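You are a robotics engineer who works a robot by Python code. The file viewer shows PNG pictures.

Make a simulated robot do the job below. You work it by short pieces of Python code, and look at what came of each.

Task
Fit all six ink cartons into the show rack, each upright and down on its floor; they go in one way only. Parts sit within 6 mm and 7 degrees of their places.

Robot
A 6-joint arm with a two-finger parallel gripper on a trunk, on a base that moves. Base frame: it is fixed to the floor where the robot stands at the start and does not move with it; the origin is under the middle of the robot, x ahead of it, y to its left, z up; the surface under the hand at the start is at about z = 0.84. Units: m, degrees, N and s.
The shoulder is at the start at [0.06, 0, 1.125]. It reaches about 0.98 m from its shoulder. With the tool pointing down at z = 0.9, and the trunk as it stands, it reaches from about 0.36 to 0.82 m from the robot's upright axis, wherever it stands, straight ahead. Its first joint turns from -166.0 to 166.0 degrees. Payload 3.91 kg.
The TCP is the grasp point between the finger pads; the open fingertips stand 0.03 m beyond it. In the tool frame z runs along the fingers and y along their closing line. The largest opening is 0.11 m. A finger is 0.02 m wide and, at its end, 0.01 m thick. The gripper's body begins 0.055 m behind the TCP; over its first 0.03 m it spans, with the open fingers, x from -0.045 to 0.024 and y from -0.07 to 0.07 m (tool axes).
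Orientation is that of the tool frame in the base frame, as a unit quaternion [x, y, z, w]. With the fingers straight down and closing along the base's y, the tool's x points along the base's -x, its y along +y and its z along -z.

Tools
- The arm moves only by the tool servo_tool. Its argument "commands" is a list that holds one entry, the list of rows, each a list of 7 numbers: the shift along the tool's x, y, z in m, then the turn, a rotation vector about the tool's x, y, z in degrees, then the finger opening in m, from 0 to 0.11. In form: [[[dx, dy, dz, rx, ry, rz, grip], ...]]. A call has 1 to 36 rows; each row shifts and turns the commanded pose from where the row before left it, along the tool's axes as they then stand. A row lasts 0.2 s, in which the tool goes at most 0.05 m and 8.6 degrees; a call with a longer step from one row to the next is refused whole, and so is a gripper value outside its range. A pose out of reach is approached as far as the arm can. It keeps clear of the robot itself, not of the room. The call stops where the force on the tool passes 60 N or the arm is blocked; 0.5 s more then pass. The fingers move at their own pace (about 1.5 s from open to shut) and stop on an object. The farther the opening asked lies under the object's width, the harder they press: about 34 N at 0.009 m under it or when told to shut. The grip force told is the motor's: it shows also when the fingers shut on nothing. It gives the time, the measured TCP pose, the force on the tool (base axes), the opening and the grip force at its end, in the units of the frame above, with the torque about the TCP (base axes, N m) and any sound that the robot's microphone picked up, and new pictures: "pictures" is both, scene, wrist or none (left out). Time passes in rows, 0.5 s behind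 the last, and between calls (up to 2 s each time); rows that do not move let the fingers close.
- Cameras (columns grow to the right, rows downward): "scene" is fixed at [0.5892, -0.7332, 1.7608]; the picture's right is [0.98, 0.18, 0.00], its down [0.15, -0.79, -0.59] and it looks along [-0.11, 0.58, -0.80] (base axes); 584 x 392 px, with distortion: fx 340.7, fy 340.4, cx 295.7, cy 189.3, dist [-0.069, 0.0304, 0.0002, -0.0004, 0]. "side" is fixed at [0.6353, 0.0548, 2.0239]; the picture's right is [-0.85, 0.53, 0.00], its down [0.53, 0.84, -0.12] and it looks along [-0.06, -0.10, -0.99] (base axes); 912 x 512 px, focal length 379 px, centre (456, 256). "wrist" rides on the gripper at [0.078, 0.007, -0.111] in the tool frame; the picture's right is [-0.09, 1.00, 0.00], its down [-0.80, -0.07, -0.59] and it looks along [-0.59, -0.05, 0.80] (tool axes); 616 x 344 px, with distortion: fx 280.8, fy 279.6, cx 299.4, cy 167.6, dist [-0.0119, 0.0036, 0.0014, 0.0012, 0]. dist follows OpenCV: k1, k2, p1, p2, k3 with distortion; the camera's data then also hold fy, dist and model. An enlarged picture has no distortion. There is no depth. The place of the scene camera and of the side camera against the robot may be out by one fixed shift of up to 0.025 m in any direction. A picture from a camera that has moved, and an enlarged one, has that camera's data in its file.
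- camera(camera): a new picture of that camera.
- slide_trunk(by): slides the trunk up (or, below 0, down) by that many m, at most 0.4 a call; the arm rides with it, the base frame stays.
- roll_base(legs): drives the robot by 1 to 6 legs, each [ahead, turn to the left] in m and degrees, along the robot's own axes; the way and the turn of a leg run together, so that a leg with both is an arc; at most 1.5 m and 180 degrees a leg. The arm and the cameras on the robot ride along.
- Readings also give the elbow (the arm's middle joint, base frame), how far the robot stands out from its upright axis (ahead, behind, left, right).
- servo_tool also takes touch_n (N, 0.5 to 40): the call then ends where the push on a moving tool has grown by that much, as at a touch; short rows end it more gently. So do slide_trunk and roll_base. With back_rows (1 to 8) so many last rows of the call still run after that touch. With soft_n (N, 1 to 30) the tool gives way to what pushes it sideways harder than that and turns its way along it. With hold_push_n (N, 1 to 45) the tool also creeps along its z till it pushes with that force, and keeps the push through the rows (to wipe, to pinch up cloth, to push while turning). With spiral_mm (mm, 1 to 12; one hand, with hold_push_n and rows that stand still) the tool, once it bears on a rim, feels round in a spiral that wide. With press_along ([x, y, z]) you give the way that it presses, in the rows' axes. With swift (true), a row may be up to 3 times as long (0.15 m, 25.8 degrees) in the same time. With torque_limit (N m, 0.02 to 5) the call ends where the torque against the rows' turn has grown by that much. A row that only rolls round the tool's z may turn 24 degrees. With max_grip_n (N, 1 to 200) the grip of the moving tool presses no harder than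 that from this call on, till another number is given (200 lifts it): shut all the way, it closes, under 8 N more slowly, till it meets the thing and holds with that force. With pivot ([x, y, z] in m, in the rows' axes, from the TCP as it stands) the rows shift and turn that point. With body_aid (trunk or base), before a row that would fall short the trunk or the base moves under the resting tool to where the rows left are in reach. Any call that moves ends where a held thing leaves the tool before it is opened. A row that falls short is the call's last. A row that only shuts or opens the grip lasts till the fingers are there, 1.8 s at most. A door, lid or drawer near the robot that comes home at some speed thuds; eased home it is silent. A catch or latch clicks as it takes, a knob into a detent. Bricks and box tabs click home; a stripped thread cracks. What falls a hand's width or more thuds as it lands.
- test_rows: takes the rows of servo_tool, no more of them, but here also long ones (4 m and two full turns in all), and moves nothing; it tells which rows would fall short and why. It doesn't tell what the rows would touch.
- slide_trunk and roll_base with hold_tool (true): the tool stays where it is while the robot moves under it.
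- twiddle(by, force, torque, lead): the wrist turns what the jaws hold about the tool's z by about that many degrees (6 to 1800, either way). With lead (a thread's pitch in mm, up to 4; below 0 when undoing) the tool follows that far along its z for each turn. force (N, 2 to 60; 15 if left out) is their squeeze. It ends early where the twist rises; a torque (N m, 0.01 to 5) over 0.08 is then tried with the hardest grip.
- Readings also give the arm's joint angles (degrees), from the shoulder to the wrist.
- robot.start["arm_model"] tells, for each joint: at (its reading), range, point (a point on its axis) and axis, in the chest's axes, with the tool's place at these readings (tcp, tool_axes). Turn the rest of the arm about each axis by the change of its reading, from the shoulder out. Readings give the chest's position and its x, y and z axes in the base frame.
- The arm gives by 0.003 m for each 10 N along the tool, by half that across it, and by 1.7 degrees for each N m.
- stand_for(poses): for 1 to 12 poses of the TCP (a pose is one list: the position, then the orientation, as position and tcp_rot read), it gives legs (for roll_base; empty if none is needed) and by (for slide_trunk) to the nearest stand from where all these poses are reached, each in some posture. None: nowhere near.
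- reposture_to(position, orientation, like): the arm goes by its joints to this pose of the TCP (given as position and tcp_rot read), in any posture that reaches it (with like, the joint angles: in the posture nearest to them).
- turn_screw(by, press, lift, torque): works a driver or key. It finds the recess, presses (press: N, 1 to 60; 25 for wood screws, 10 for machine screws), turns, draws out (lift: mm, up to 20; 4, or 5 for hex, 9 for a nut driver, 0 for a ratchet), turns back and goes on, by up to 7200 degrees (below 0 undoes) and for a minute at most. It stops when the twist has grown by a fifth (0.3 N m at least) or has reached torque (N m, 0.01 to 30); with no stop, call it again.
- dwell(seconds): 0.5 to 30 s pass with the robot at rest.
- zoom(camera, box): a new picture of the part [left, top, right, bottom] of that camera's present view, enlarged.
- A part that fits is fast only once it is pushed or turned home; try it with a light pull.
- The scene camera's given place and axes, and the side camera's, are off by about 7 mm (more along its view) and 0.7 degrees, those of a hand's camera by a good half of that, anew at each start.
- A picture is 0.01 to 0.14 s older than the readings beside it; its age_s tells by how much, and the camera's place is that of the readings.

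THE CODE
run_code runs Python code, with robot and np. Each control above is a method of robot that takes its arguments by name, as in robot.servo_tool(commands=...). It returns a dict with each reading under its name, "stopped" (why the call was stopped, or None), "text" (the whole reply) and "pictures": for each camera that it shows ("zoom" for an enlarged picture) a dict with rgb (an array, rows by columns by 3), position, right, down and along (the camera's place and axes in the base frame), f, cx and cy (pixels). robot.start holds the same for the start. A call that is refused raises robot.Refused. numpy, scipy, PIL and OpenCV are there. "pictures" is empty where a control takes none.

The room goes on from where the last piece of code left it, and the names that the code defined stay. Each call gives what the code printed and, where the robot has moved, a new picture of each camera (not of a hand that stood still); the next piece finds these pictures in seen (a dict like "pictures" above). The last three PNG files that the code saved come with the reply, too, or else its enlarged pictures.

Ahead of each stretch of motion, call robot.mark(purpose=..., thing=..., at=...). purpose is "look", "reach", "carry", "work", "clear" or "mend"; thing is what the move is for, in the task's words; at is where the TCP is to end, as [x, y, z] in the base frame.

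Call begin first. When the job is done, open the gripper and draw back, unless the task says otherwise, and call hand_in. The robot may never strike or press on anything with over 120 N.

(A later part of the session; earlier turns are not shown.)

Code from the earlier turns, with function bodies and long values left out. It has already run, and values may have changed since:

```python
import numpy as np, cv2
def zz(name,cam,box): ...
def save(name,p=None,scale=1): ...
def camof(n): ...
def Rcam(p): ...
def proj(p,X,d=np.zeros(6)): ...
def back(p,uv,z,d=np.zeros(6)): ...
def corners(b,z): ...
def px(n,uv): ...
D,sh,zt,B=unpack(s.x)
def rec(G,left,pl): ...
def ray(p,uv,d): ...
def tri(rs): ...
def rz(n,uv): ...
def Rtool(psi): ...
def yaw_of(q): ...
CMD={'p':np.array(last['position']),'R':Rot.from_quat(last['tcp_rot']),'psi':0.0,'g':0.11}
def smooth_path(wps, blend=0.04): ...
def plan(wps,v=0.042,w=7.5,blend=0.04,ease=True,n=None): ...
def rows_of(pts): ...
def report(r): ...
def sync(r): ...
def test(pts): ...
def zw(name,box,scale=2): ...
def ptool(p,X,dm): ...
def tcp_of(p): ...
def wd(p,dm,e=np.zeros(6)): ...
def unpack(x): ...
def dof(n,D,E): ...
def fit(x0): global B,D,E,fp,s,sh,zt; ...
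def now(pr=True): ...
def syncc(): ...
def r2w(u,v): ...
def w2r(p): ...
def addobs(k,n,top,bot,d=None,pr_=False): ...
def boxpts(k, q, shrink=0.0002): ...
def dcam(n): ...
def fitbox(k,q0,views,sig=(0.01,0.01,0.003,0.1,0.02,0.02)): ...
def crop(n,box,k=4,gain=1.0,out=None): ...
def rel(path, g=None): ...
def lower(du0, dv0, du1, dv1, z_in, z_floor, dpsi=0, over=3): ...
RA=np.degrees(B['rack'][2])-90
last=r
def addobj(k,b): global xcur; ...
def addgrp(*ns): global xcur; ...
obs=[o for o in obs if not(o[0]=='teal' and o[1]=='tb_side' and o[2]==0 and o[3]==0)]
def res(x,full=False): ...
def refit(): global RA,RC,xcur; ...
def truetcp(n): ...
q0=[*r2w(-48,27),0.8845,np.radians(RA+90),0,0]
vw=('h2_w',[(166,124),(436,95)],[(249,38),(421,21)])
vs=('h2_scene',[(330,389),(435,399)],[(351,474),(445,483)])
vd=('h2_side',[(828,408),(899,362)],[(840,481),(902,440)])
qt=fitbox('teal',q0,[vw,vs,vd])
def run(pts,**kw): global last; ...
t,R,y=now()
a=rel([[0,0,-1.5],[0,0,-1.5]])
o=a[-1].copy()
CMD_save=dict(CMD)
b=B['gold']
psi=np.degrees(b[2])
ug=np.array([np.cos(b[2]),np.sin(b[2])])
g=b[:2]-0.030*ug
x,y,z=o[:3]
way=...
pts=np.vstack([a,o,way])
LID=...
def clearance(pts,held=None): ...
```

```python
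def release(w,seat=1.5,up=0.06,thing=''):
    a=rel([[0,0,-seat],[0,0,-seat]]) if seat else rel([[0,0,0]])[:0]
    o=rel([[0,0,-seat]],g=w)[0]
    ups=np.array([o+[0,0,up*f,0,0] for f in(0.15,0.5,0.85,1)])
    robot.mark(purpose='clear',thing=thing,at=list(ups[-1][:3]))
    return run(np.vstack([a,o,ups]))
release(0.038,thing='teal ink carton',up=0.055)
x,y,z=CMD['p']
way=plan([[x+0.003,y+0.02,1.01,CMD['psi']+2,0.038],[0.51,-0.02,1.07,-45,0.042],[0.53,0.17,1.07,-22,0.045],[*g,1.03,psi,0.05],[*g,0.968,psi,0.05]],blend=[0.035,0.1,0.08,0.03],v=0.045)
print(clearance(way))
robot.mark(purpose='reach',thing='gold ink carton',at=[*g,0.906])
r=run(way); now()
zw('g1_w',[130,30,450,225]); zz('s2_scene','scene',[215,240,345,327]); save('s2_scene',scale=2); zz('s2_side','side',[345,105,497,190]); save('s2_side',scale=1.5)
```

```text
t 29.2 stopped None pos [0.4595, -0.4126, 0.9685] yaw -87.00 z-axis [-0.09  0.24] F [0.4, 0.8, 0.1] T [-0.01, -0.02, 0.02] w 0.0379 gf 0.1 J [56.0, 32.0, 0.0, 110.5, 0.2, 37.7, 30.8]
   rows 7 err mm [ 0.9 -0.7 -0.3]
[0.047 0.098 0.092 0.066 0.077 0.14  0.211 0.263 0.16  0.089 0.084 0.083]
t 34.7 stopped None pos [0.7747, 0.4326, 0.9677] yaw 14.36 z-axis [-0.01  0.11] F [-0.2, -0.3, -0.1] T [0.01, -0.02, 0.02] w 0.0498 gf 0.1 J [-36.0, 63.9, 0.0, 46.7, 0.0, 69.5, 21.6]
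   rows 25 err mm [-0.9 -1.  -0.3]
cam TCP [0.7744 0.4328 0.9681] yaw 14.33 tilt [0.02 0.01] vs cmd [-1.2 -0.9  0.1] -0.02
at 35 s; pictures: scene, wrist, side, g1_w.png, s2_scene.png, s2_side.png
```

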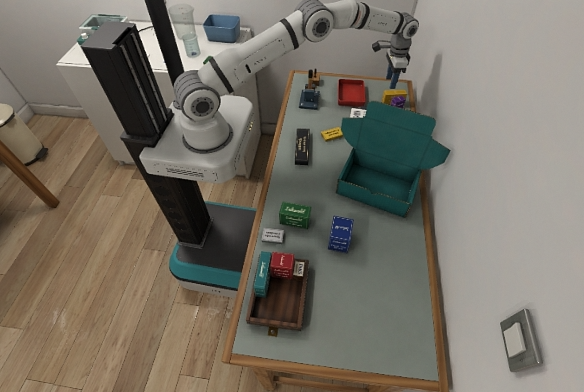

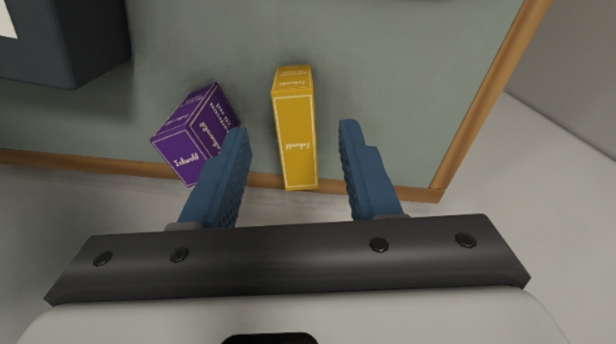

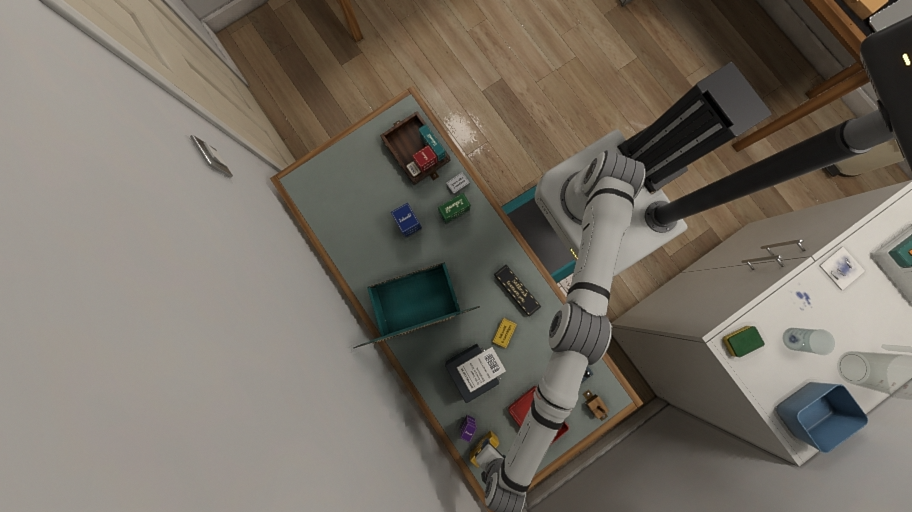

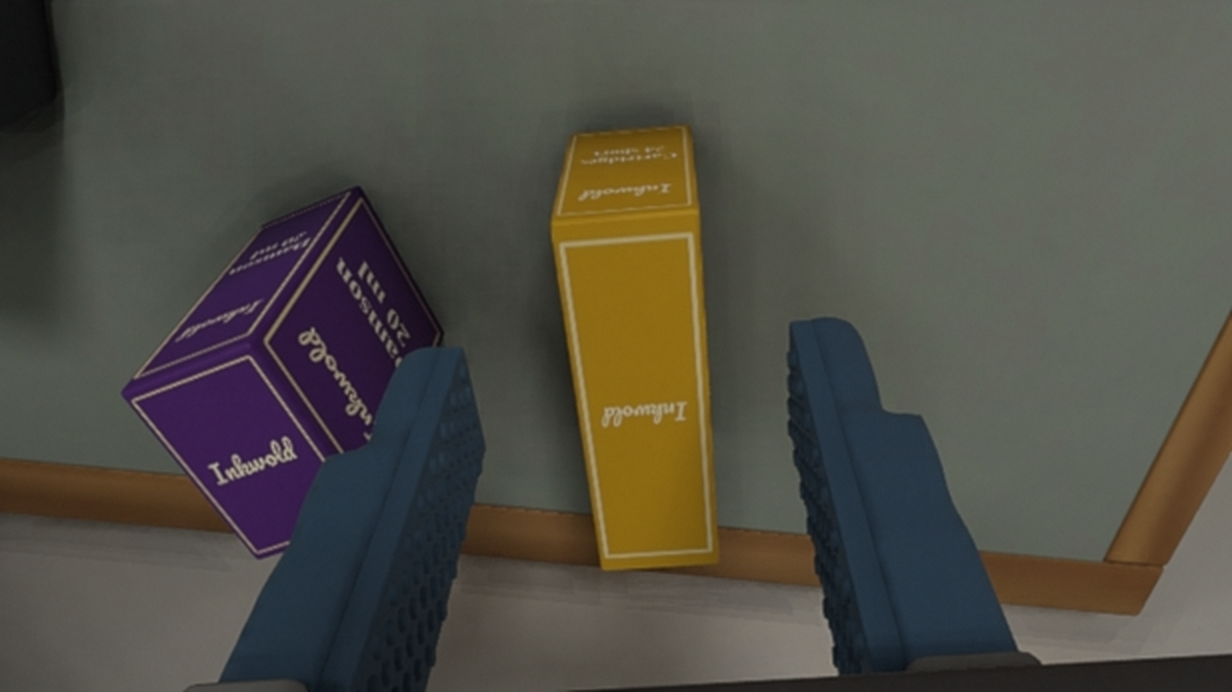

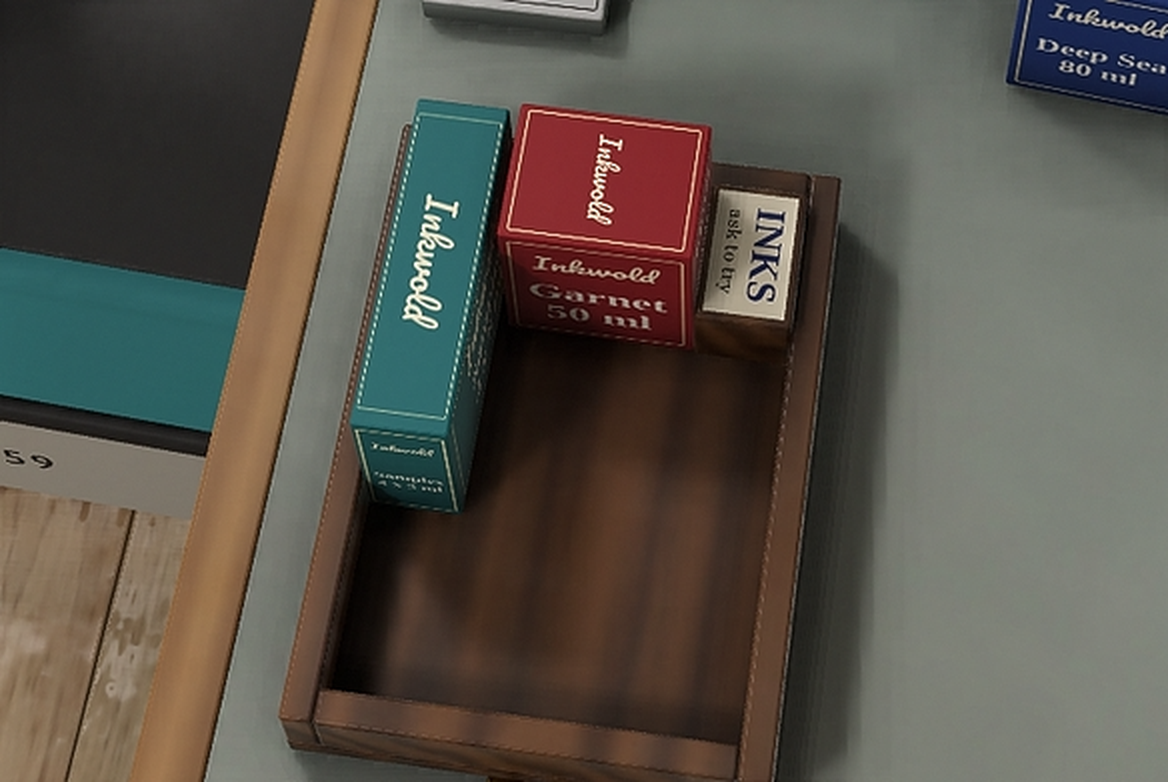

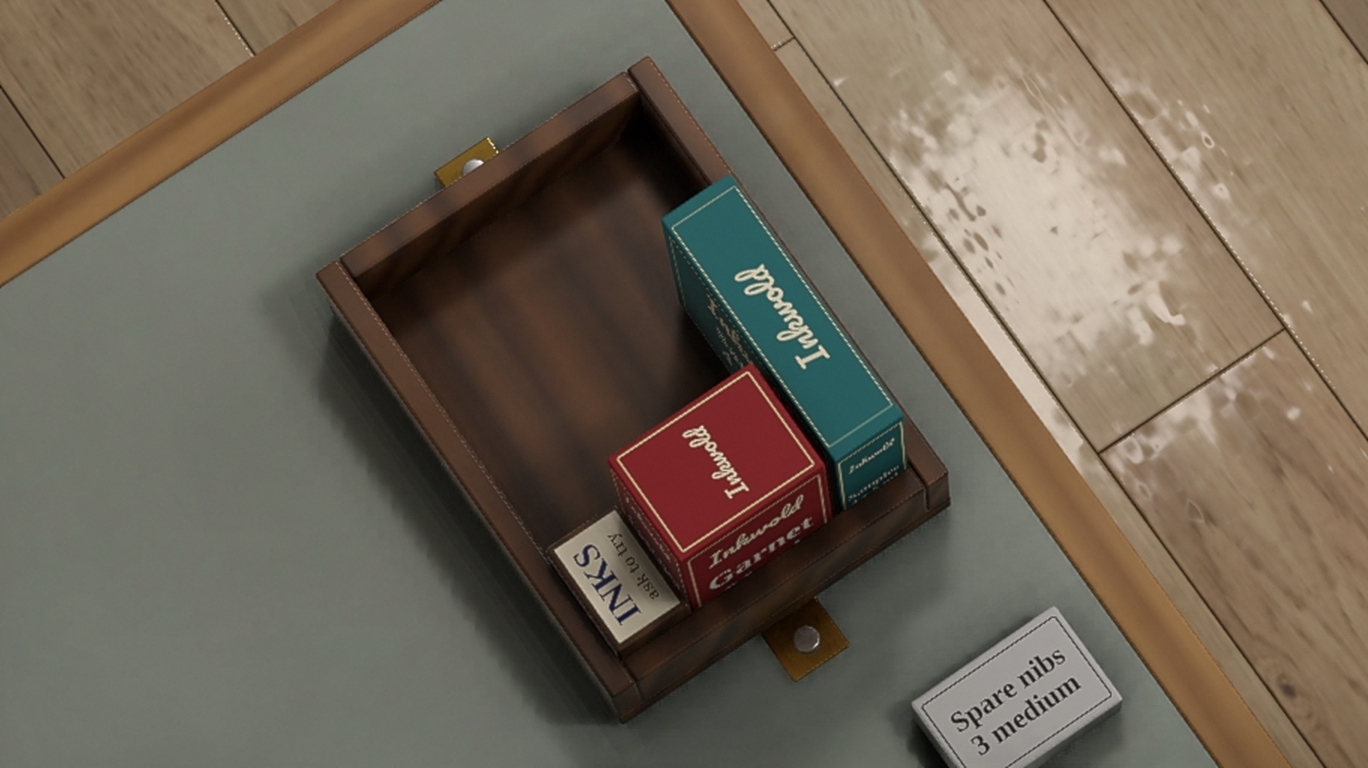

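```python
addgrp('g1_w')
addobs('gold','g1_w',[(550,223),(700,209),(718,565),(601,571)],[(573,134),(690,125)],pr_=True)
addobs('purple','g1_w',[(121,392),(257,343),(257,559)],[(261,226),(359,185),(444,334)],pr_=True)
addobj('tealP',[*r2w(-45.5,30.7),np.radians(RA+90),0.103,0.028,0.0724])
addobs('tealP','s2_scene',[(419,99),(510,108),(455,429),(351,420)],[],pr_=True)
addobs('tealP','s2_side',[(662,219),(732,175),(904,415),(833,461)],[],pr_=True)
obs=[o for o in obs if not(o[0]=='redP' and o[1]=='r1_scene' and o[3] in(2,3))]
refit()
t,R=truetcp('g1_w'); print(t,yaw_of(R.as_quat()),t-CMD['p'])
print('gold top in tool',R.inv().apply([*B['gold'][:2],zt+B['gold'][5]]-t)*1000)
print(np.array([w2r(p) for p in corners(B['tealP'],0)]).round(1)); print(np.array([w2r(p) for p in corners(B['redP'],0)]).round(1)); print(np.array([w2r(p) for p in corners(B['post'],0)]).round(1))
```

```text
gold g1_w 1 2 [ 4.6 -1.7]
gold g1_w 1 1 [ 2.8 -0.7]
gold g1_w 1 0 [ 3.4 -1.7]
gold g1_w 1 3 [ 4.6 -1.1]
gold g1_w 0 2 [ 2.3 -0.9]
gold g1_w 0 1 [ 3.  -1.5]
purple g1_w 1 2 [ 4.  -0.9]
purple g1_w 1 1 [ 0.2 -0.9]
purple g1_w 1 3 [ 4.4 -0.4]
purple g1_w 0 2 [ 3.4 -1. ]
purple g1_w 0 1 [ 3.  -0.5]
purple g1_w 0 0 [ 2.9 -0.3]
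tealP s2_scene 1 0 [ 1.2 -0.8]
tealP s2_scene 1 3 [0.8 0.1]
tealP s2_scene 1 2 [-2.7  2.9]
tealP s2_scene 1 1 [1.  1.2]
tealP s2_side 1 2 [-1.6  1.9]
tealP s2_side 1 1 [-2.3  0.9]
tealP s2_side 1 0 [-1.1  1.8]
tealP s2_side 1 3 [0.1 2. ]
side [ 0.0128 -0.0109 -0.0196] [ 0.1152 -0.2556  0.1122]
scene [ 0.0144 -0.0129 -0.0138] [ 0.508  -0.1101 -0.2794]
w [0.0028 0.0036 0.0033] [ 0.183  -0.0065 -0.1239]
zt 0.8405856076483709 fp [0.0096 0.0007 0.0297]
[[ 0.31 -0.32 -0.32  0.01  0.03 -0.05]
 [ 0.52  0.36  0.57 -0.08 -0.08  0.05]
 [-0.03  0.58  0.59  0.01 -0.01  0.01]
 [-1.04  0.2  -0.24 -0.01  0.01 -0.06]
 [ 0.04 -1.94 -0.01  0.01  0.04 -0.01]
 [ 0.01  0.01 -0.3  -0.   -0.01  0.01]
 [-0.11  0.21 -0.11  0.01  0.01  0.06]]
teal [ 0.7371 -0.353 ] 153.31 [102.8  27.9  64.3]
blue [ 0.6491 -0.2413] 87.82 [72.8 58.  71.4]
green [ 0.5069 -0.1967] 178.08 [87.7 43.  61.4]
red [ 0.431  -0.0434] 67.95 [57.9 42.7 69. ]
purple [0.8123 0.3655] 30.54 [43.  27.9 80.1]
gold [0.8053 0.4399] 14.2 [88.  27.9 54.7]
rack [ 0.5053 -0.4304] 92.71 [184.9 139.8  30. ]
inner [ 0.5052 -0.4305] 92.59 [166.5 119.8  30.4]
post [ 0.5477 -0.3676] 92.57 [44.2 28.9 37. ]
label [ 0.5478 -0.3679] 92.67 [40.2 25.2 37.3]
redP [ 0.5033 -0.3693] 2.55 [57.3 42.6 76.8]
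tealP [ 0.4578 -0.4018] 92.64 [101.8  28.3  73.3]
rms 0.8200159281728745
('blue', 'tb_side', 1, np.int64(3)) [-1.7689  1.8437]
('red', 'gr_scene', 1, np.int64(2)) [-2.3501  1.7563]
('redP', 'r1_side', 1, 0) [-2.6179  1.0032]
('redP', 'h2_side', 1, 0) [-2.6179  1.0032]
('purple', 'g1_w', 1, 1) [-4.8238  0.0565]
('tealP', 's2_scene', 1, 2) [-4.7667  1.7579]
('red2_w', -1, 1, (957, 640)) [-0.3374 -2.8367]
[0.7743 0.433  0.968 ] 14.388693787505401 [-0.0013 -0.0006  0.    ]
gold top in tool [-31.7023  -1.0369  72.743 ]
[[-60.2  81.7]
 [-60.3 -20.1]
 [-32.  -20.2]
 [-31.8  81.6]]
[[ 29.6  82.3]
 [-27.6  82.4]
 [-27.8  39.8]
 [ 29.5  39.7]]
[[30.9 82.8]
 [30.8 38.6]
 [59.7 38.5]
 [59.8 82.7]]
at 35 s; pictures: none, as the robot has not moved
```

```python
d=R.apply(np.array([-1.7,-1.0,61.0])/1000); tg=CMD['p']+d; psi=CMD['psi']-0.15
pts=plan([[tg[0],tg[1],0.945,psi,0.046],[*tg,psi,0.043]],v=0.022,blend=0.008)
pts=np.vstack([pts,pts[-1],[*tg,psi,0.0]])
robot.mark(purpose='reach',thing='gold ink carton',at=list(tg))
r=run(pts,max_grip_n=28); now()
zw('g2_w',[130,60,450,240])
```

```text
t 37.2 stopped None pos [0.776, 0.4333, 0.9067] yaw 14.25 z-axis [-0.21 -0.14] F [-0.7, -0.1, 0.5] T [-0.01, 0.0, -0.03] w 0.0272 gf 25.6 J [-35.9, 68.9, 0.0, 46.0, 0.0, 65.3, 21.6]
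    mean force: [-0.18, -0.2, 0.09]
   rows 7 err mm [-1.5  0.2 -0.3]
cam TCP [0.7762 0.4326 0.9065] yaw 14.30 tilt [-0.28 -0.08] vs cmd [-1.3 -0.5 -0.5] 0.1
at 37 s; pictures: scene, wrist, side, g2_w.png
```

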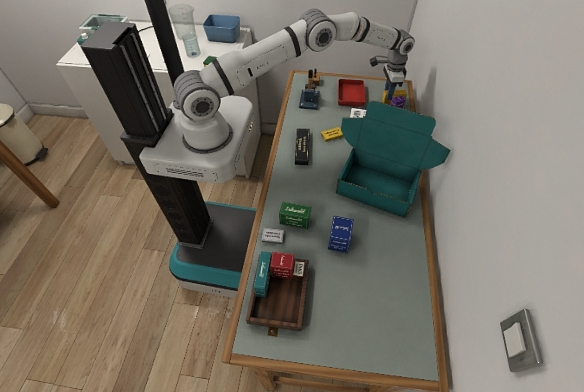

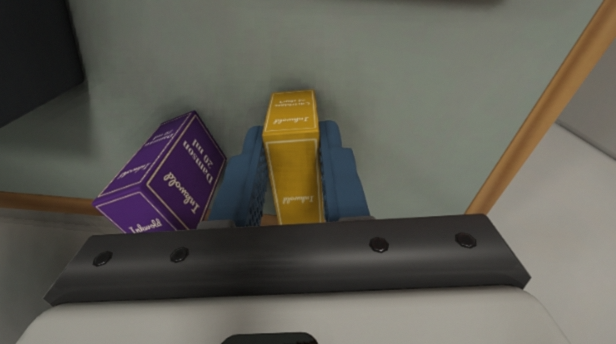

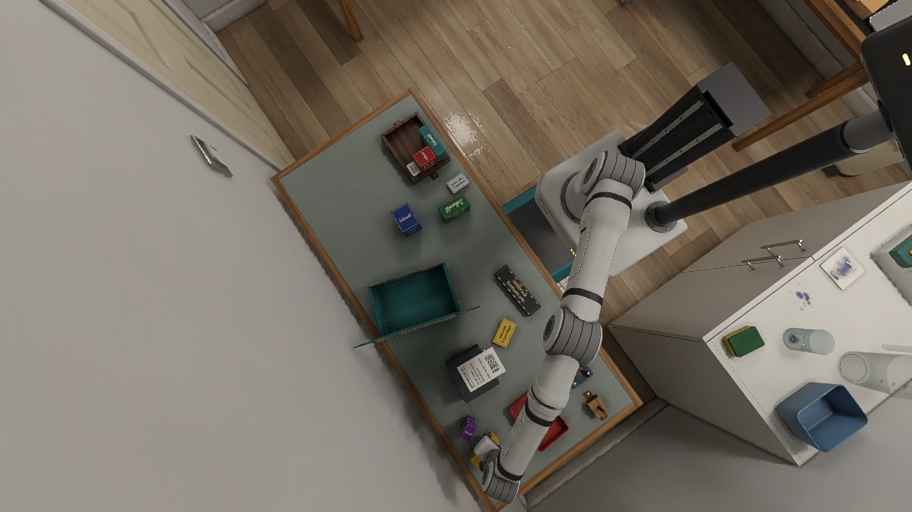

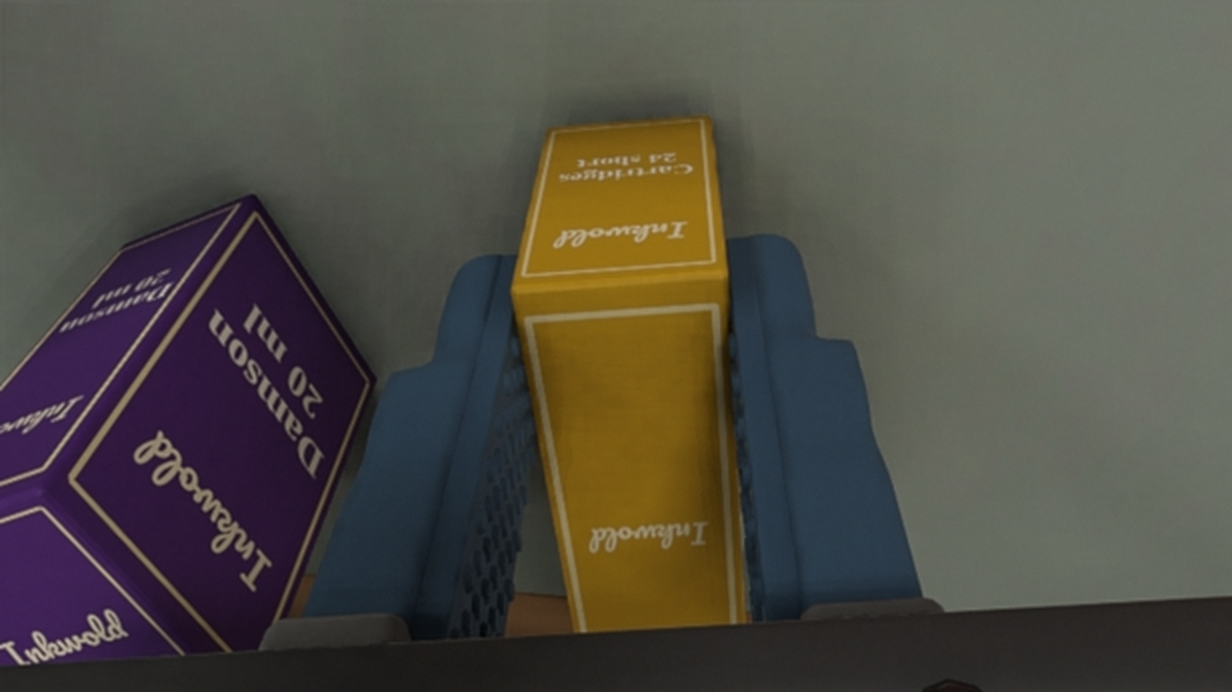

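```python
q=r2w(47,17); x,y,_=CMD['p']; pe=RA-180
pts=plan([[x,y,1.035,CMD['psi'],0],[0.515,0.18,1.07,-50,0],[0.505,-0.03,1.07,-92,0],[q[0],q[1]+0.03,1.03,pe,0],[*q,1.02,pe,0],[*q,0.951,pe,0]],blend=[0.04,0.08,0.1,0.015,0.012],v=0.044,w=8)
print(len(pts),clearance(pts,([-0.075,-0.015,0.01],[0.015,0.015,0.068]))); test(pts); print(pts[[0,1,2,3,4,-7,-6,-5,-4,-3,-2,-1]])
```

```text
31 [0.036 0.063 0.092 0.065 0.075 0.139 0.21  0.271 0.164 0.056 0.051 0.053]
every row is in reach
[[   0.7775    0.4331    0.9222   14.1982    0.    ]
 [   0.7775    0.4331    0.9549   14.1982    0.    ]
 [   0.7775    0.433     0.9985   14.1825    0.    ]
 [   0.7624    0.4185    1.034    10.4929    0.    ]
 [   0.7316    0.3888    1.0411    2.9663    0.    ]
 [   0.5387   -0.2851    1.0409 -153.9644    0.    ]
 [   0.543    -0.3177    1.0372 -161.8864    0.    ]
 [   0.5473   -0.3504    1.0335 -169.8083    0.    ]
 [   0.5512   -0.3869    1.0278 -176.9735    0.    ]
 [   0.5514   -0.4112    0.9989 -177.2877    0.    ]
 [   0.5514   -0.4112    0.9662 -177.2877    0.    ]
 [   0.5514   -0.4112    0.951  -177.2877    0.    ]]
at 37 s; pictures: scene, wrist, side
```

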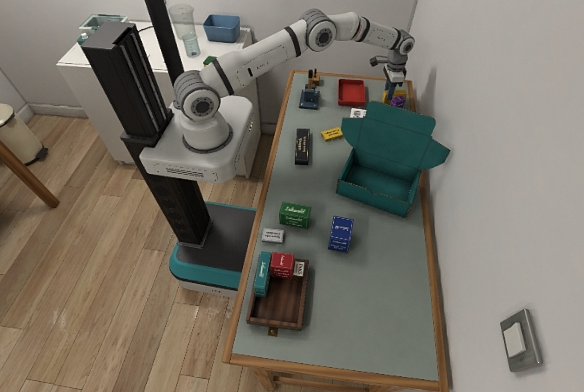

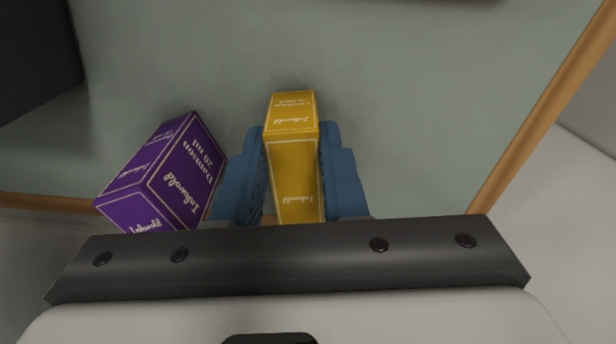

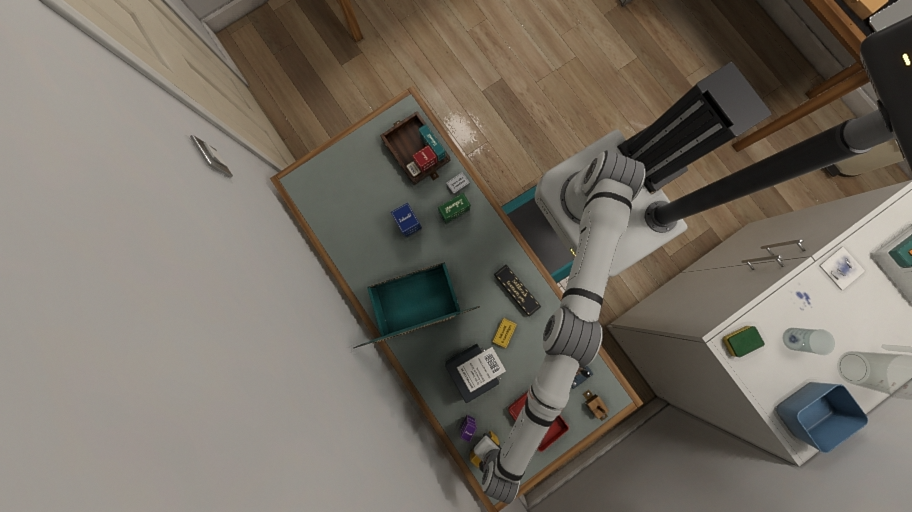

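```python
pts=plan([[x,y,1.035,CMD['psi'],0],[0.51,0.18,1.075,-50,0],[0.50,-0.03,1.075,-92,0],[q[0],q[1]+0.03,1.035,pe,0],[*q,1.025,pe,0],[*q,1.005,pe,0]],blend=[0.04,0.08,0.1,0.015,0.012],v=0.044,w=8)
pts=np.vstack([pts,[[*q,z,pe,0] for z in(0.99,0.974,0.96,0.951)]])
print(len(pts),clearance(pts,([-0.075,-0.015,0.01],[0.015,0.015,0.068])))
robot.mark(purpose='carry',thing='gold ink carton',at=[*r2w(45,24),0.9145])
r=run(pts); now()
zw('h3_w',[130,60,450,240]); zz('h3_scene','scene',[215,240,345,327]); save('h3_scene',scale=2); zz('h3_side','side',[345,105,497,190]); save('h3_side',scale=1.5)
```

```text
34 [0.04  0.07  0.097 0.07  0.08  0.144 0.215 0.276 0.162 0.058 0.054 0.056]
t 44.5 stopped None pos [0.5504, -0.4136, 0.9489] yaw -176.91 z-axis [0.23 0.01] F [0.7, 0.1, 0.2] T [0.01, -0.03, -0.02] w 0.0272 gf 25.2 J [48.1, 39.5, 0.0, 99.5, 0.0, 41.0, 128.9]
   rows 34 err mm [-1.  -2.4 -2.1]
cam TCP [ 0.551  -0.4129  0.9502] yaw -176.96 tilt [ 0.11 -0.05] vs cmd [-0.4 -1.7 -0.8] 0.33
at 44 s; pictures: scene, wrist, side, h3_w.png, h3_scene.png, h3_side.png
```

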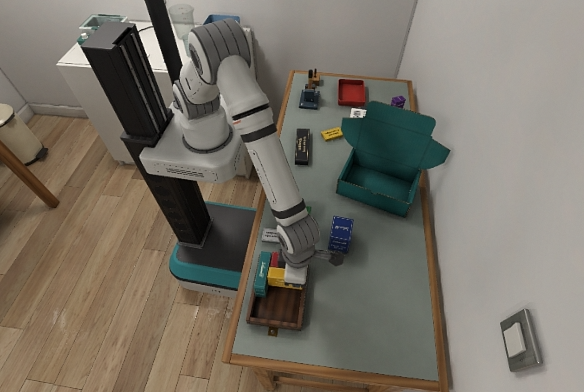

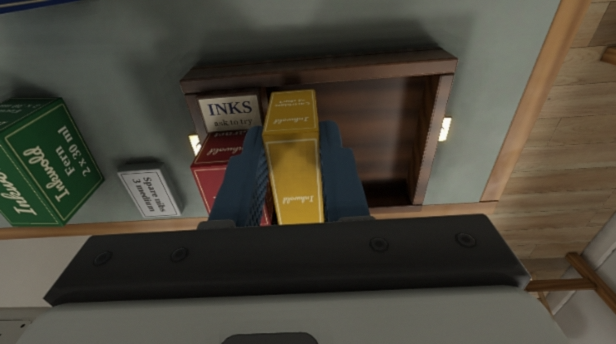

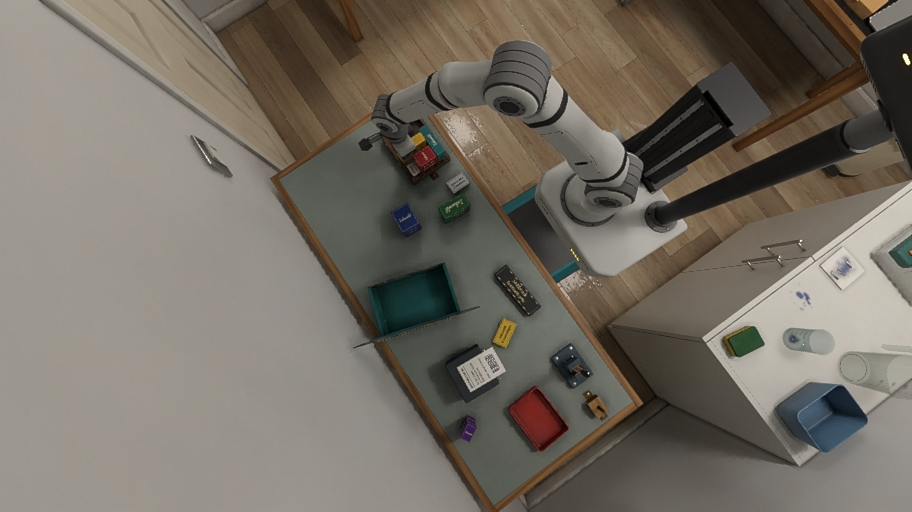

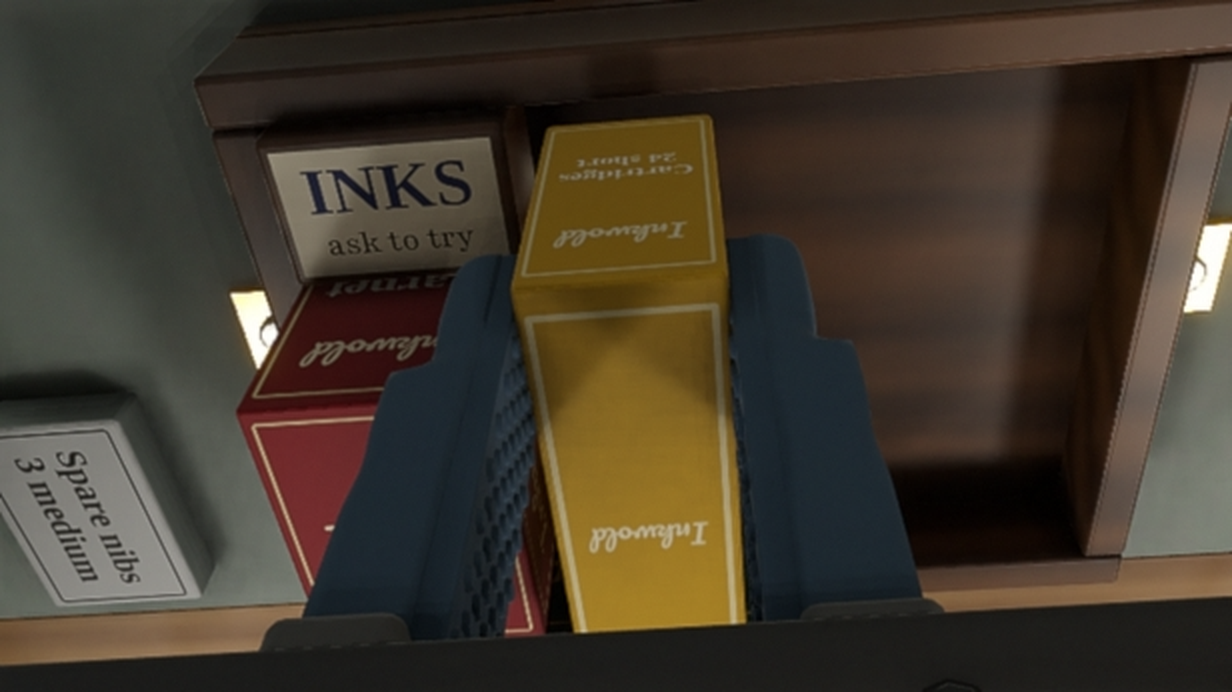

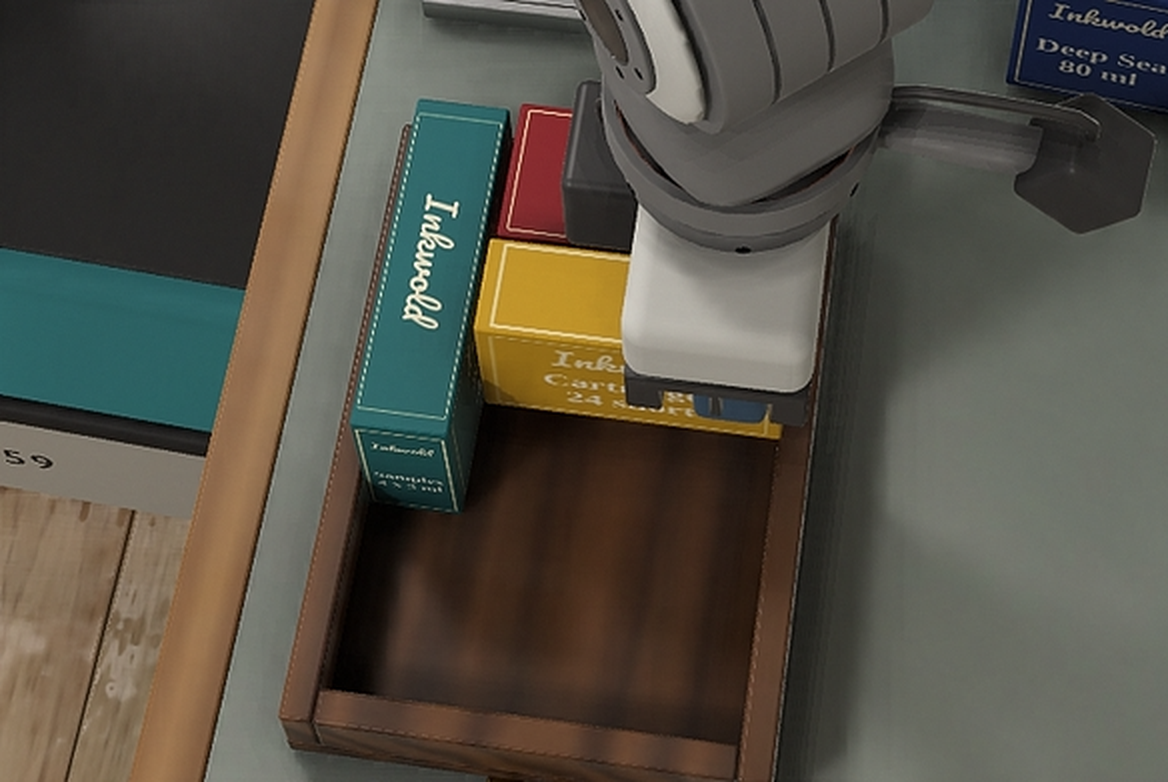

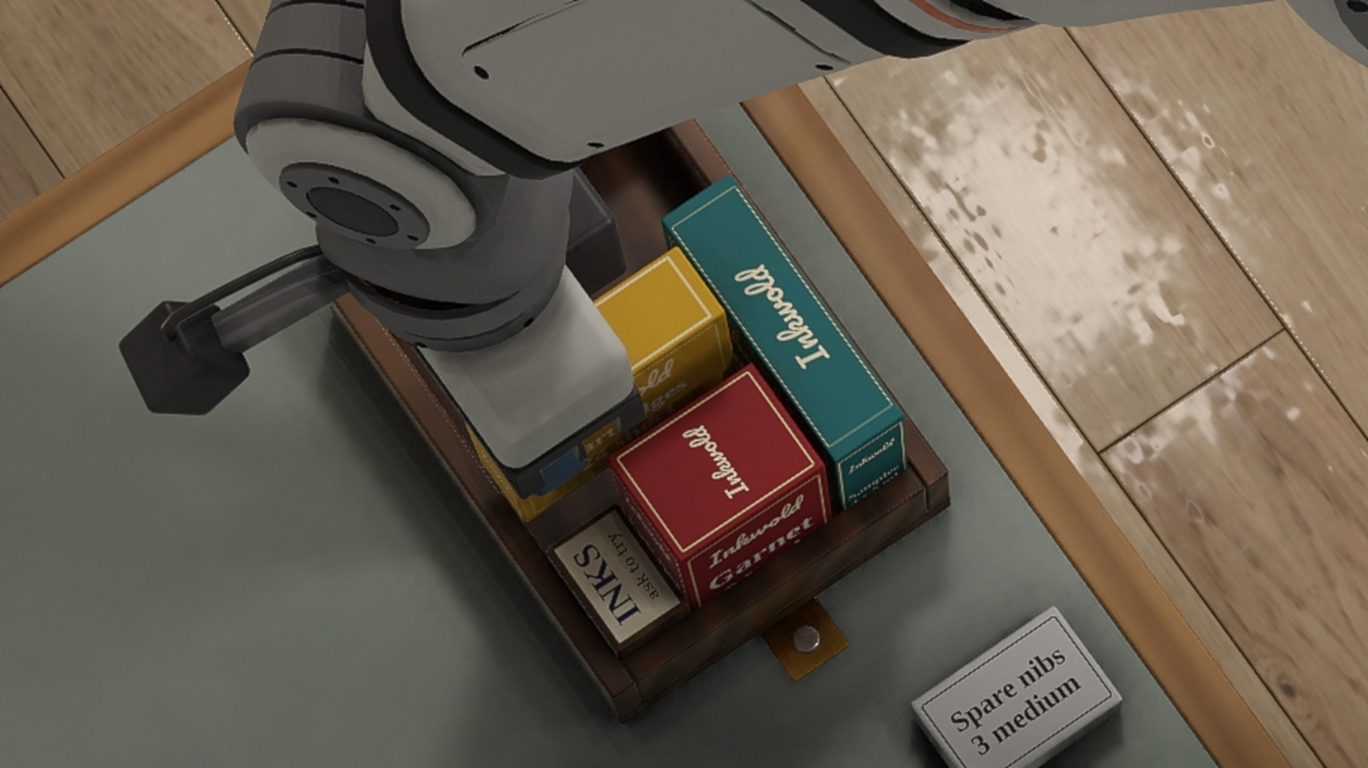

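```python
obs=[o for o in obs if not((o[0]=='purple' and o[1]=='g1_w' and o[2]==1 and o[3]==1) or (o[0]=='tealP' and o[1]=='s2_scene' and o[3]==2))]
addgrp('h3_w')
addobs('label','h3_w',[(265,153),(489,137),(304,278)],[],pr_=True)
addobs('rack','h3_w',[(193,81),(1117,581)],[],pr_=True)
addobs('inner','h3_w',[(1193,58),(1086,556)],[],pr_=True)
addobs('redP','h3_w',[(236,412)],[],pr_=True)
refit()
t,R=truetcp('h3_w'); print(t,w2r(t))
q0=[*r2w(17,15.5),0.884,np.radians(RA),0,0]
vw=('h3_w',[(511,288),(728,274)],[(547,127),(711,114)]); vs=('h3_scene',[(489,238),(474,329)],[(485,402),(780,440)]); vd=('h3_side',[(678,246),(725,314)],[(526,523)])
fitbox('gold',q0,[vw]); fitbox('gold',q0,[vs,vd]); qg=fitbox('gold',q0,[vw,vs,vd])
print(np.array([w2r(p) for p in boxpts('gold',qg)]).round(1))
for k in('tealP','redP','post'): print(k,np.array([w2r(p) for p in corners(B[k],0)]).round(1).tolist())
```

```text
label h3_w 1 3 [-0.1 -0.7]
label h3_w 1 2 [-0.2 -1.2]
label h3_w 1 0 [-0.2 -0.6]
rack h3_w 1 3 [-1.1 -2.2]
rack h3_w 1 1 [-0.5  0. ]
inner h3_w 1 2 [ 1.4 -0.4]
inner h3_w 1 1 [-0.5 -0.2]
redP h3_w 1 0 [-1.   0.4]
side [ 0.0127 -0.0104 -0.0198] [ 0.0908 -0.2518  0.1171]
scene [ 0.0146 -0.0129 -0.0141] [ 0.5184 -0.0974 -0.2701]
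w [0.0028 0.0037 0.0031] [ 0.2176  0.0295 -0.1024]
zt 0.84069267567613 fp [0.0097 0.0007 0.0297]
[[ 0.42 -0.22 -0.35  0.02  0.02 -0.03]
 [ 0.53  0.29  0.46 -0.07 -0.1   0.07]
 [-0.08  0.54  0.55  0.01 -0.01  0.02]
 [-1.1   0.18 -0.29 -0.01  0.01 -0.04]
 [-0.02 -1.99 -0.14  0.01  0.02  0.01]
 [-0.13  0.06 -0.24 -0.   -0.01  0.01]
 [-0.15  0.24 -0.23 -0.01  0.01  0.05]
 [ 0.19 -0.06  0.4   0.   -0.02 -0.06]]
teal [ 0.737  -0.3529] 153.31 [102.8  27.9  64.3]
blue [ 0.649  -0.2413] 87.82 [72.8 58.  71.3]
green [ 0.5068 -0.1967] 178.08 [87.7 43.  61.4]
red [ 0.431  -0.0433] 67.95 [57.8 42.7 69. ]
purple [0.8121 0.3653] 30.66 [43.  27.8 80.2]
gold [0.805  0.4398] 14.19 [87.9 27.9 54.7]
rack [ 0.5052 -0.4303] 92.73 [184.9 139.7  30. ]
inner [ 0.5051 -0.4304] 92.63 [166.5 119.7  30.5]
post [ 0.5476 -0.3675] 92.58 [44.2 28.9 37.1]
label [ 0.5477 -0.3678] 92.64 [40.2 25.2 37.3]
redP [ 0.5032 -0.3693] 2.51 [57.4 42.6 76.7]
tealP [ 0.4576 -0.4019] 92.48 [102.1  28.1  73. ]
rms 0.7450498235338366
('blue', 'tb_side', 1, np.int64(3)) [-1.7873  1.8114]
('red', 'gr_scene', 1, np.int64(2)) [-2.326   1.7021]
('rack', 'h1_w', 0, 0) [ 2.353  -0.9838]
('redP', 'r1_side', 1, 0) [-2.8682  1.0832]
('redP', 'h2_side', 1, 0) [-2.8682  1.0832]
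('red2_w', -1, 1, (957, 640)) [-0.308  -2.8289]
[ 0.5513 -0.4128  0.9506] [46.8766 15.254 ]
gold bottom [ 0.5218 -0.4142  0.884 ] rack [17.35 15.3 ] top rack [17.13 15.36] yaw 2.57 (vs rack -0.16) tilt [-0.05 -0.24] rms 0.17
gold bottom [ 0.5215 -0.4146  0.8837] rack [17.   14.94] top rack [16.98 15.02] yaw 2.81 (vs rack 0.09) tilt [-0.08 -0.02] rms 0.54
gold bottom [ 0.5216 -0.4145  0.8837] rack [17.15 15.03] top rack [16.98 15.13] yaw 2.90 (vs rack 0.17) tilt [-0.1  -0.18] rms 0.53
[[ 61.   29.1]
 [-26.8  28.8]
 [-26.7   1. ]
 [ 61.1   1.3]
 [ 60.8  29.2]
 [-27.   28.9]
 [-26.9   1.1]
 [ 60.9   1.4]]
tealP [[-60.0, 81.7], [-60.5, -20.4], [-32.4, -20.5], [-31.9, 81.6]]
redP [[29.7, 82.2], [-27.6, 82.4], [-27.8, 39.8], [29.6, 39.6]]
post [[30.9, 82.8], [30.8, 38.6], [59.7, 38.5], [59.8, 82.7]]
at 44 s; pictures: none, as the robot has not moved
```

```python
pts=rel(lower(-3.3,5.5,0.9,3.4,13,35.0,dpsi=-0.1,over=2))
r=run(pts,touch_n=5); t,R,y=now(); print(w2r(t))
zw('p4_w',[130,60,450,240]); zz('p4_scene','scene',[215,240,345,327]); save('p4_scene',scale=2); zz('p4_side','side',[345,105,497,190]); save('p4_side',scale=1.5)
```

```text
t 47.2 stopped stopped in row 11: the force on the tool changed by as much as was asked; the commanded pose now lies on the row's line, as far along as the tool got pos [0.5477, -0.4049, 0.9169] yaw -177.36 z-axis [ 0.24 -0.57] F [-0.1, -2.4, 0.3] T [-0.11, -0.02, 0.05] w 0.0272 gf 25.4 J [47.5, 41.8, 0.0, 101.8, -0.4, 35.8, 130.1]
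    stopped in row 11: the force on the tool changed by as much as was asked; the commanded pose now lies on the row's line, as far along as the tool got
   rows 12 err mm [-0.9 -2.5  2.9]
cam TCP [ 0.5495 -0.4034  0.9171] yaw -177.34 tilt [ 0.32 -0.61] vs cmd [ 0.9 -1.   3.1] 0.05
[45.5244 24.7351]
at 47 s; pictures: scene, wrist, side, p4_w.png, p4_scene.png, p4_side.png
```

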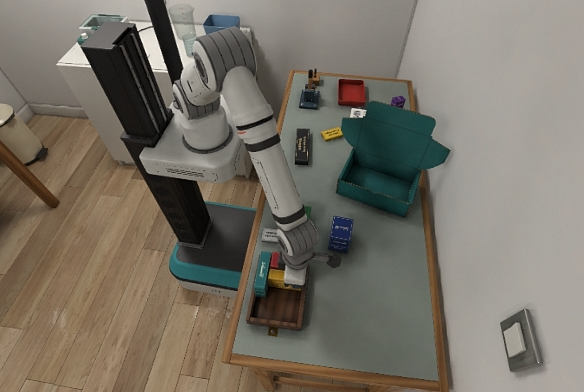

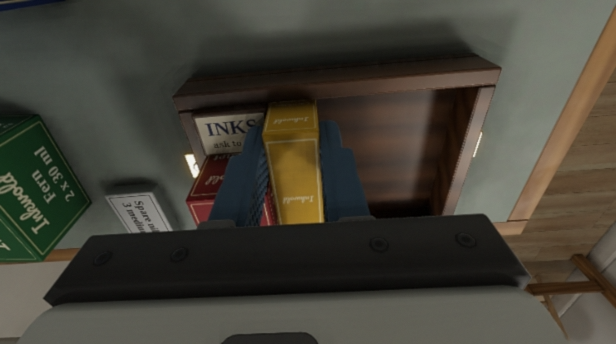

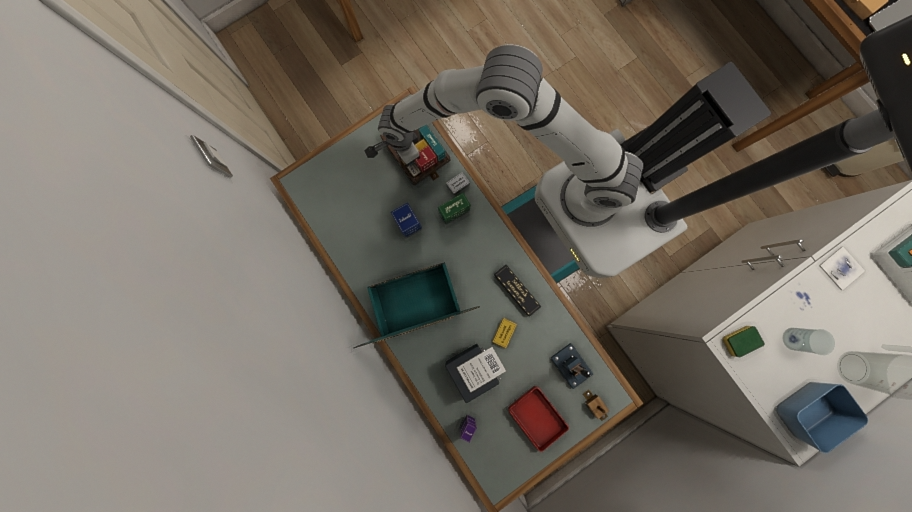

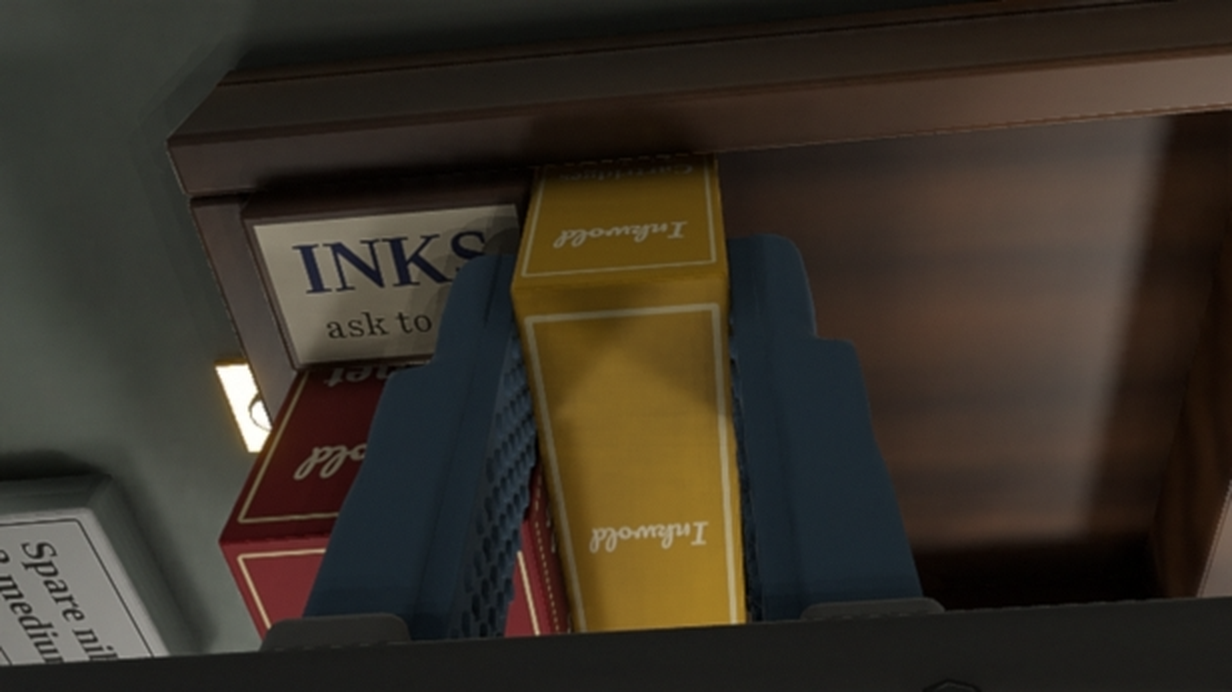

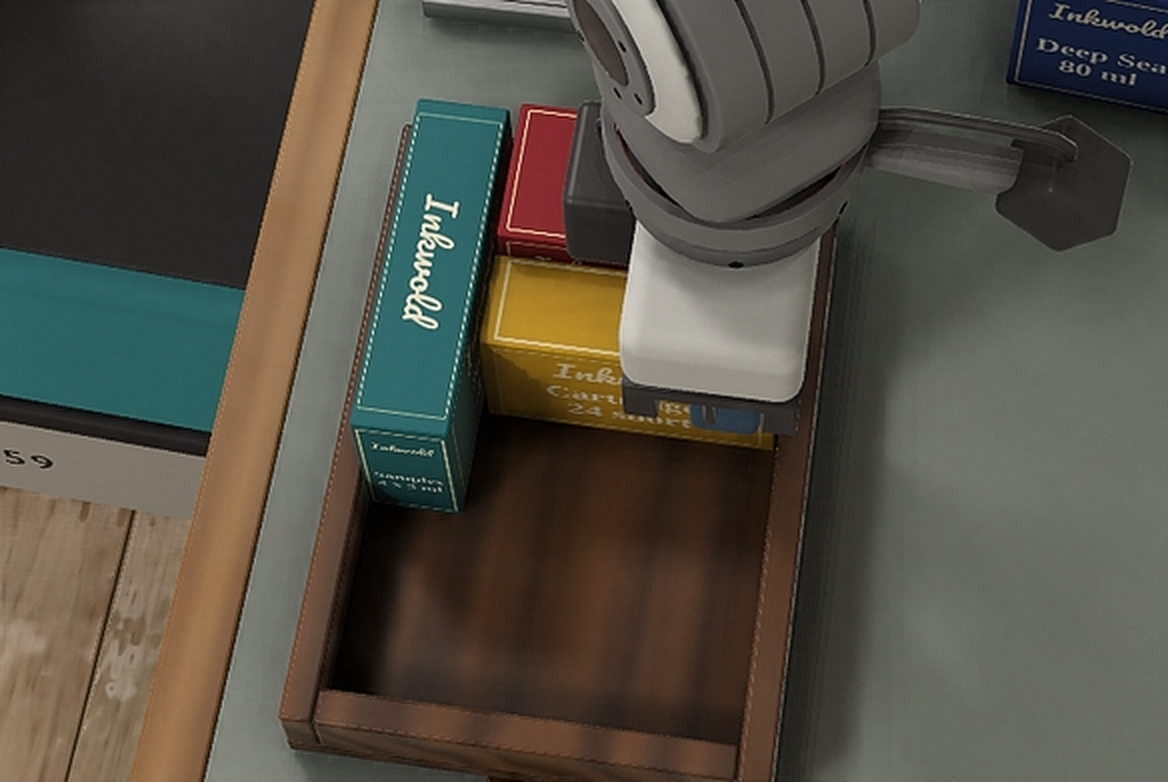

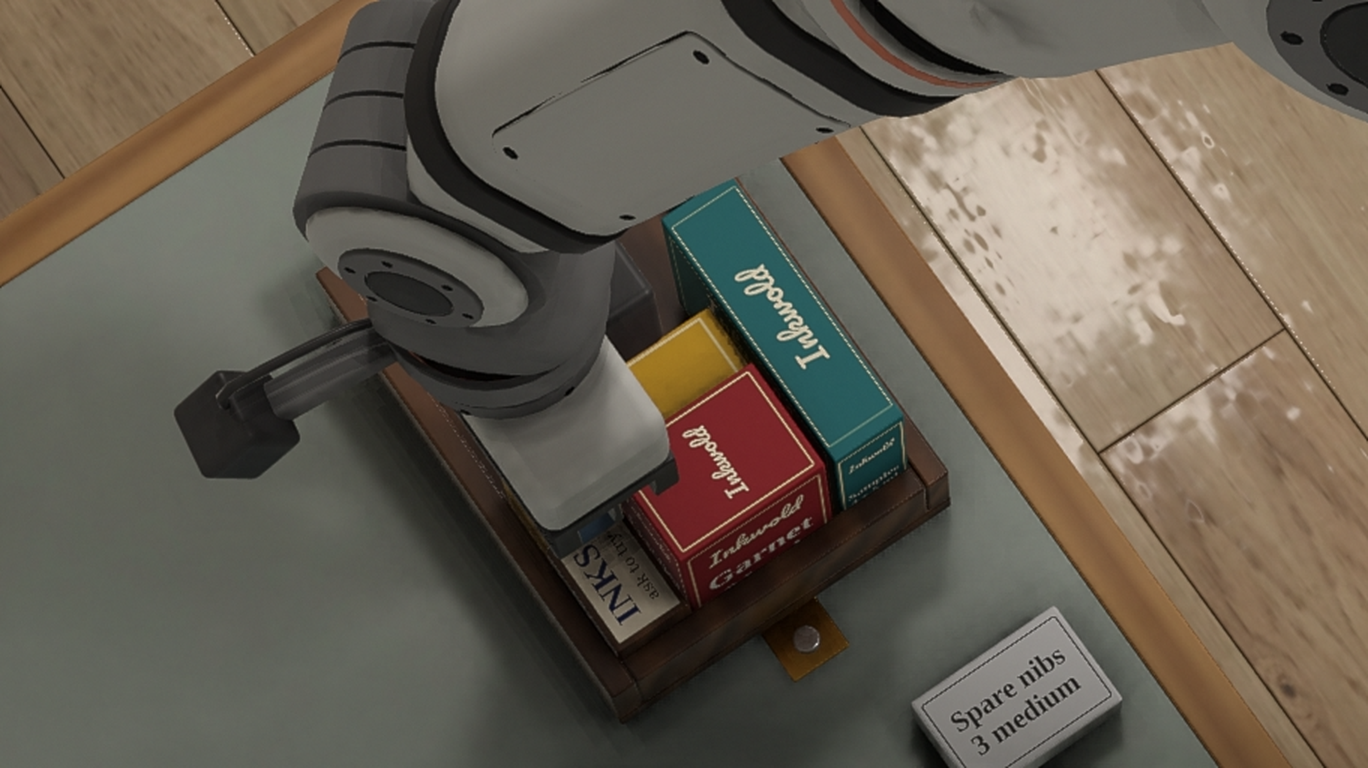

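```python
addgrp('p4_w')
addobs('label','p4_w',[(253,226),(517,204),(300,364)],[],pr_=True)
addobs('rack','p4_w',[(166,142)],[],pr_=True)
addobs('redP','p4_w',[(219,542)],[],pr_=True)
import io,contextlib
def refitq():
    with contextlib.redirect_stdout(io.StringIO()): refit()
refitq()
t,R=truetcp('p4_w'); print(t,w2r(t))
q0=[*r2w(15,24),0.850,np.radians(RA),0,0]
vw=('p4_w',[(511,288),(728,274)],[]); vs=('p4_scene',[(495,255),(482,340)],[(490,412),(774,450)]); vd=('p4_side',[(708,308)],[])
qg=fitbox('gold',q0,[vw,vs,vd]); print(np.array([[*w2r(p),p[2]*1000] for p in boxpts('gold',qg)]).round(1))
```

```text
label p4_w 1 3 [1.5 3. ]
label p4_w 1 2 [0.8 3.2]
label p4_w 1 0 [1.2 3.1]
rack p4_w 1 3 [1.3 2. ]
redP p4_w 1 0 [1.8 3.5]
[ 0.5489 -0.4038  0.9176] [44.8705 24.3923]
gold bottom [ 0.5191 -0.4059  0.851 ] rack [14.98 23.69] top rack [15.04 24.36] yaw 2.51 (vs rack -0.23) tilt [-0.7   0.03] rms 0.73
[[ 58.9  37.4 850.8]
 [-28.9  37.8 850.9]
 [-29.   10.  851.3]
 [ 58.8   9.6 851.2]
 [ 59.   38.1 905.4]
 [-28.8  38.4 905.5]
 [-28.9  10.6 905.8]
 [ 58.9  10.3 905.8]]
at 47 s; pictures: none, as the robot has not moved
```

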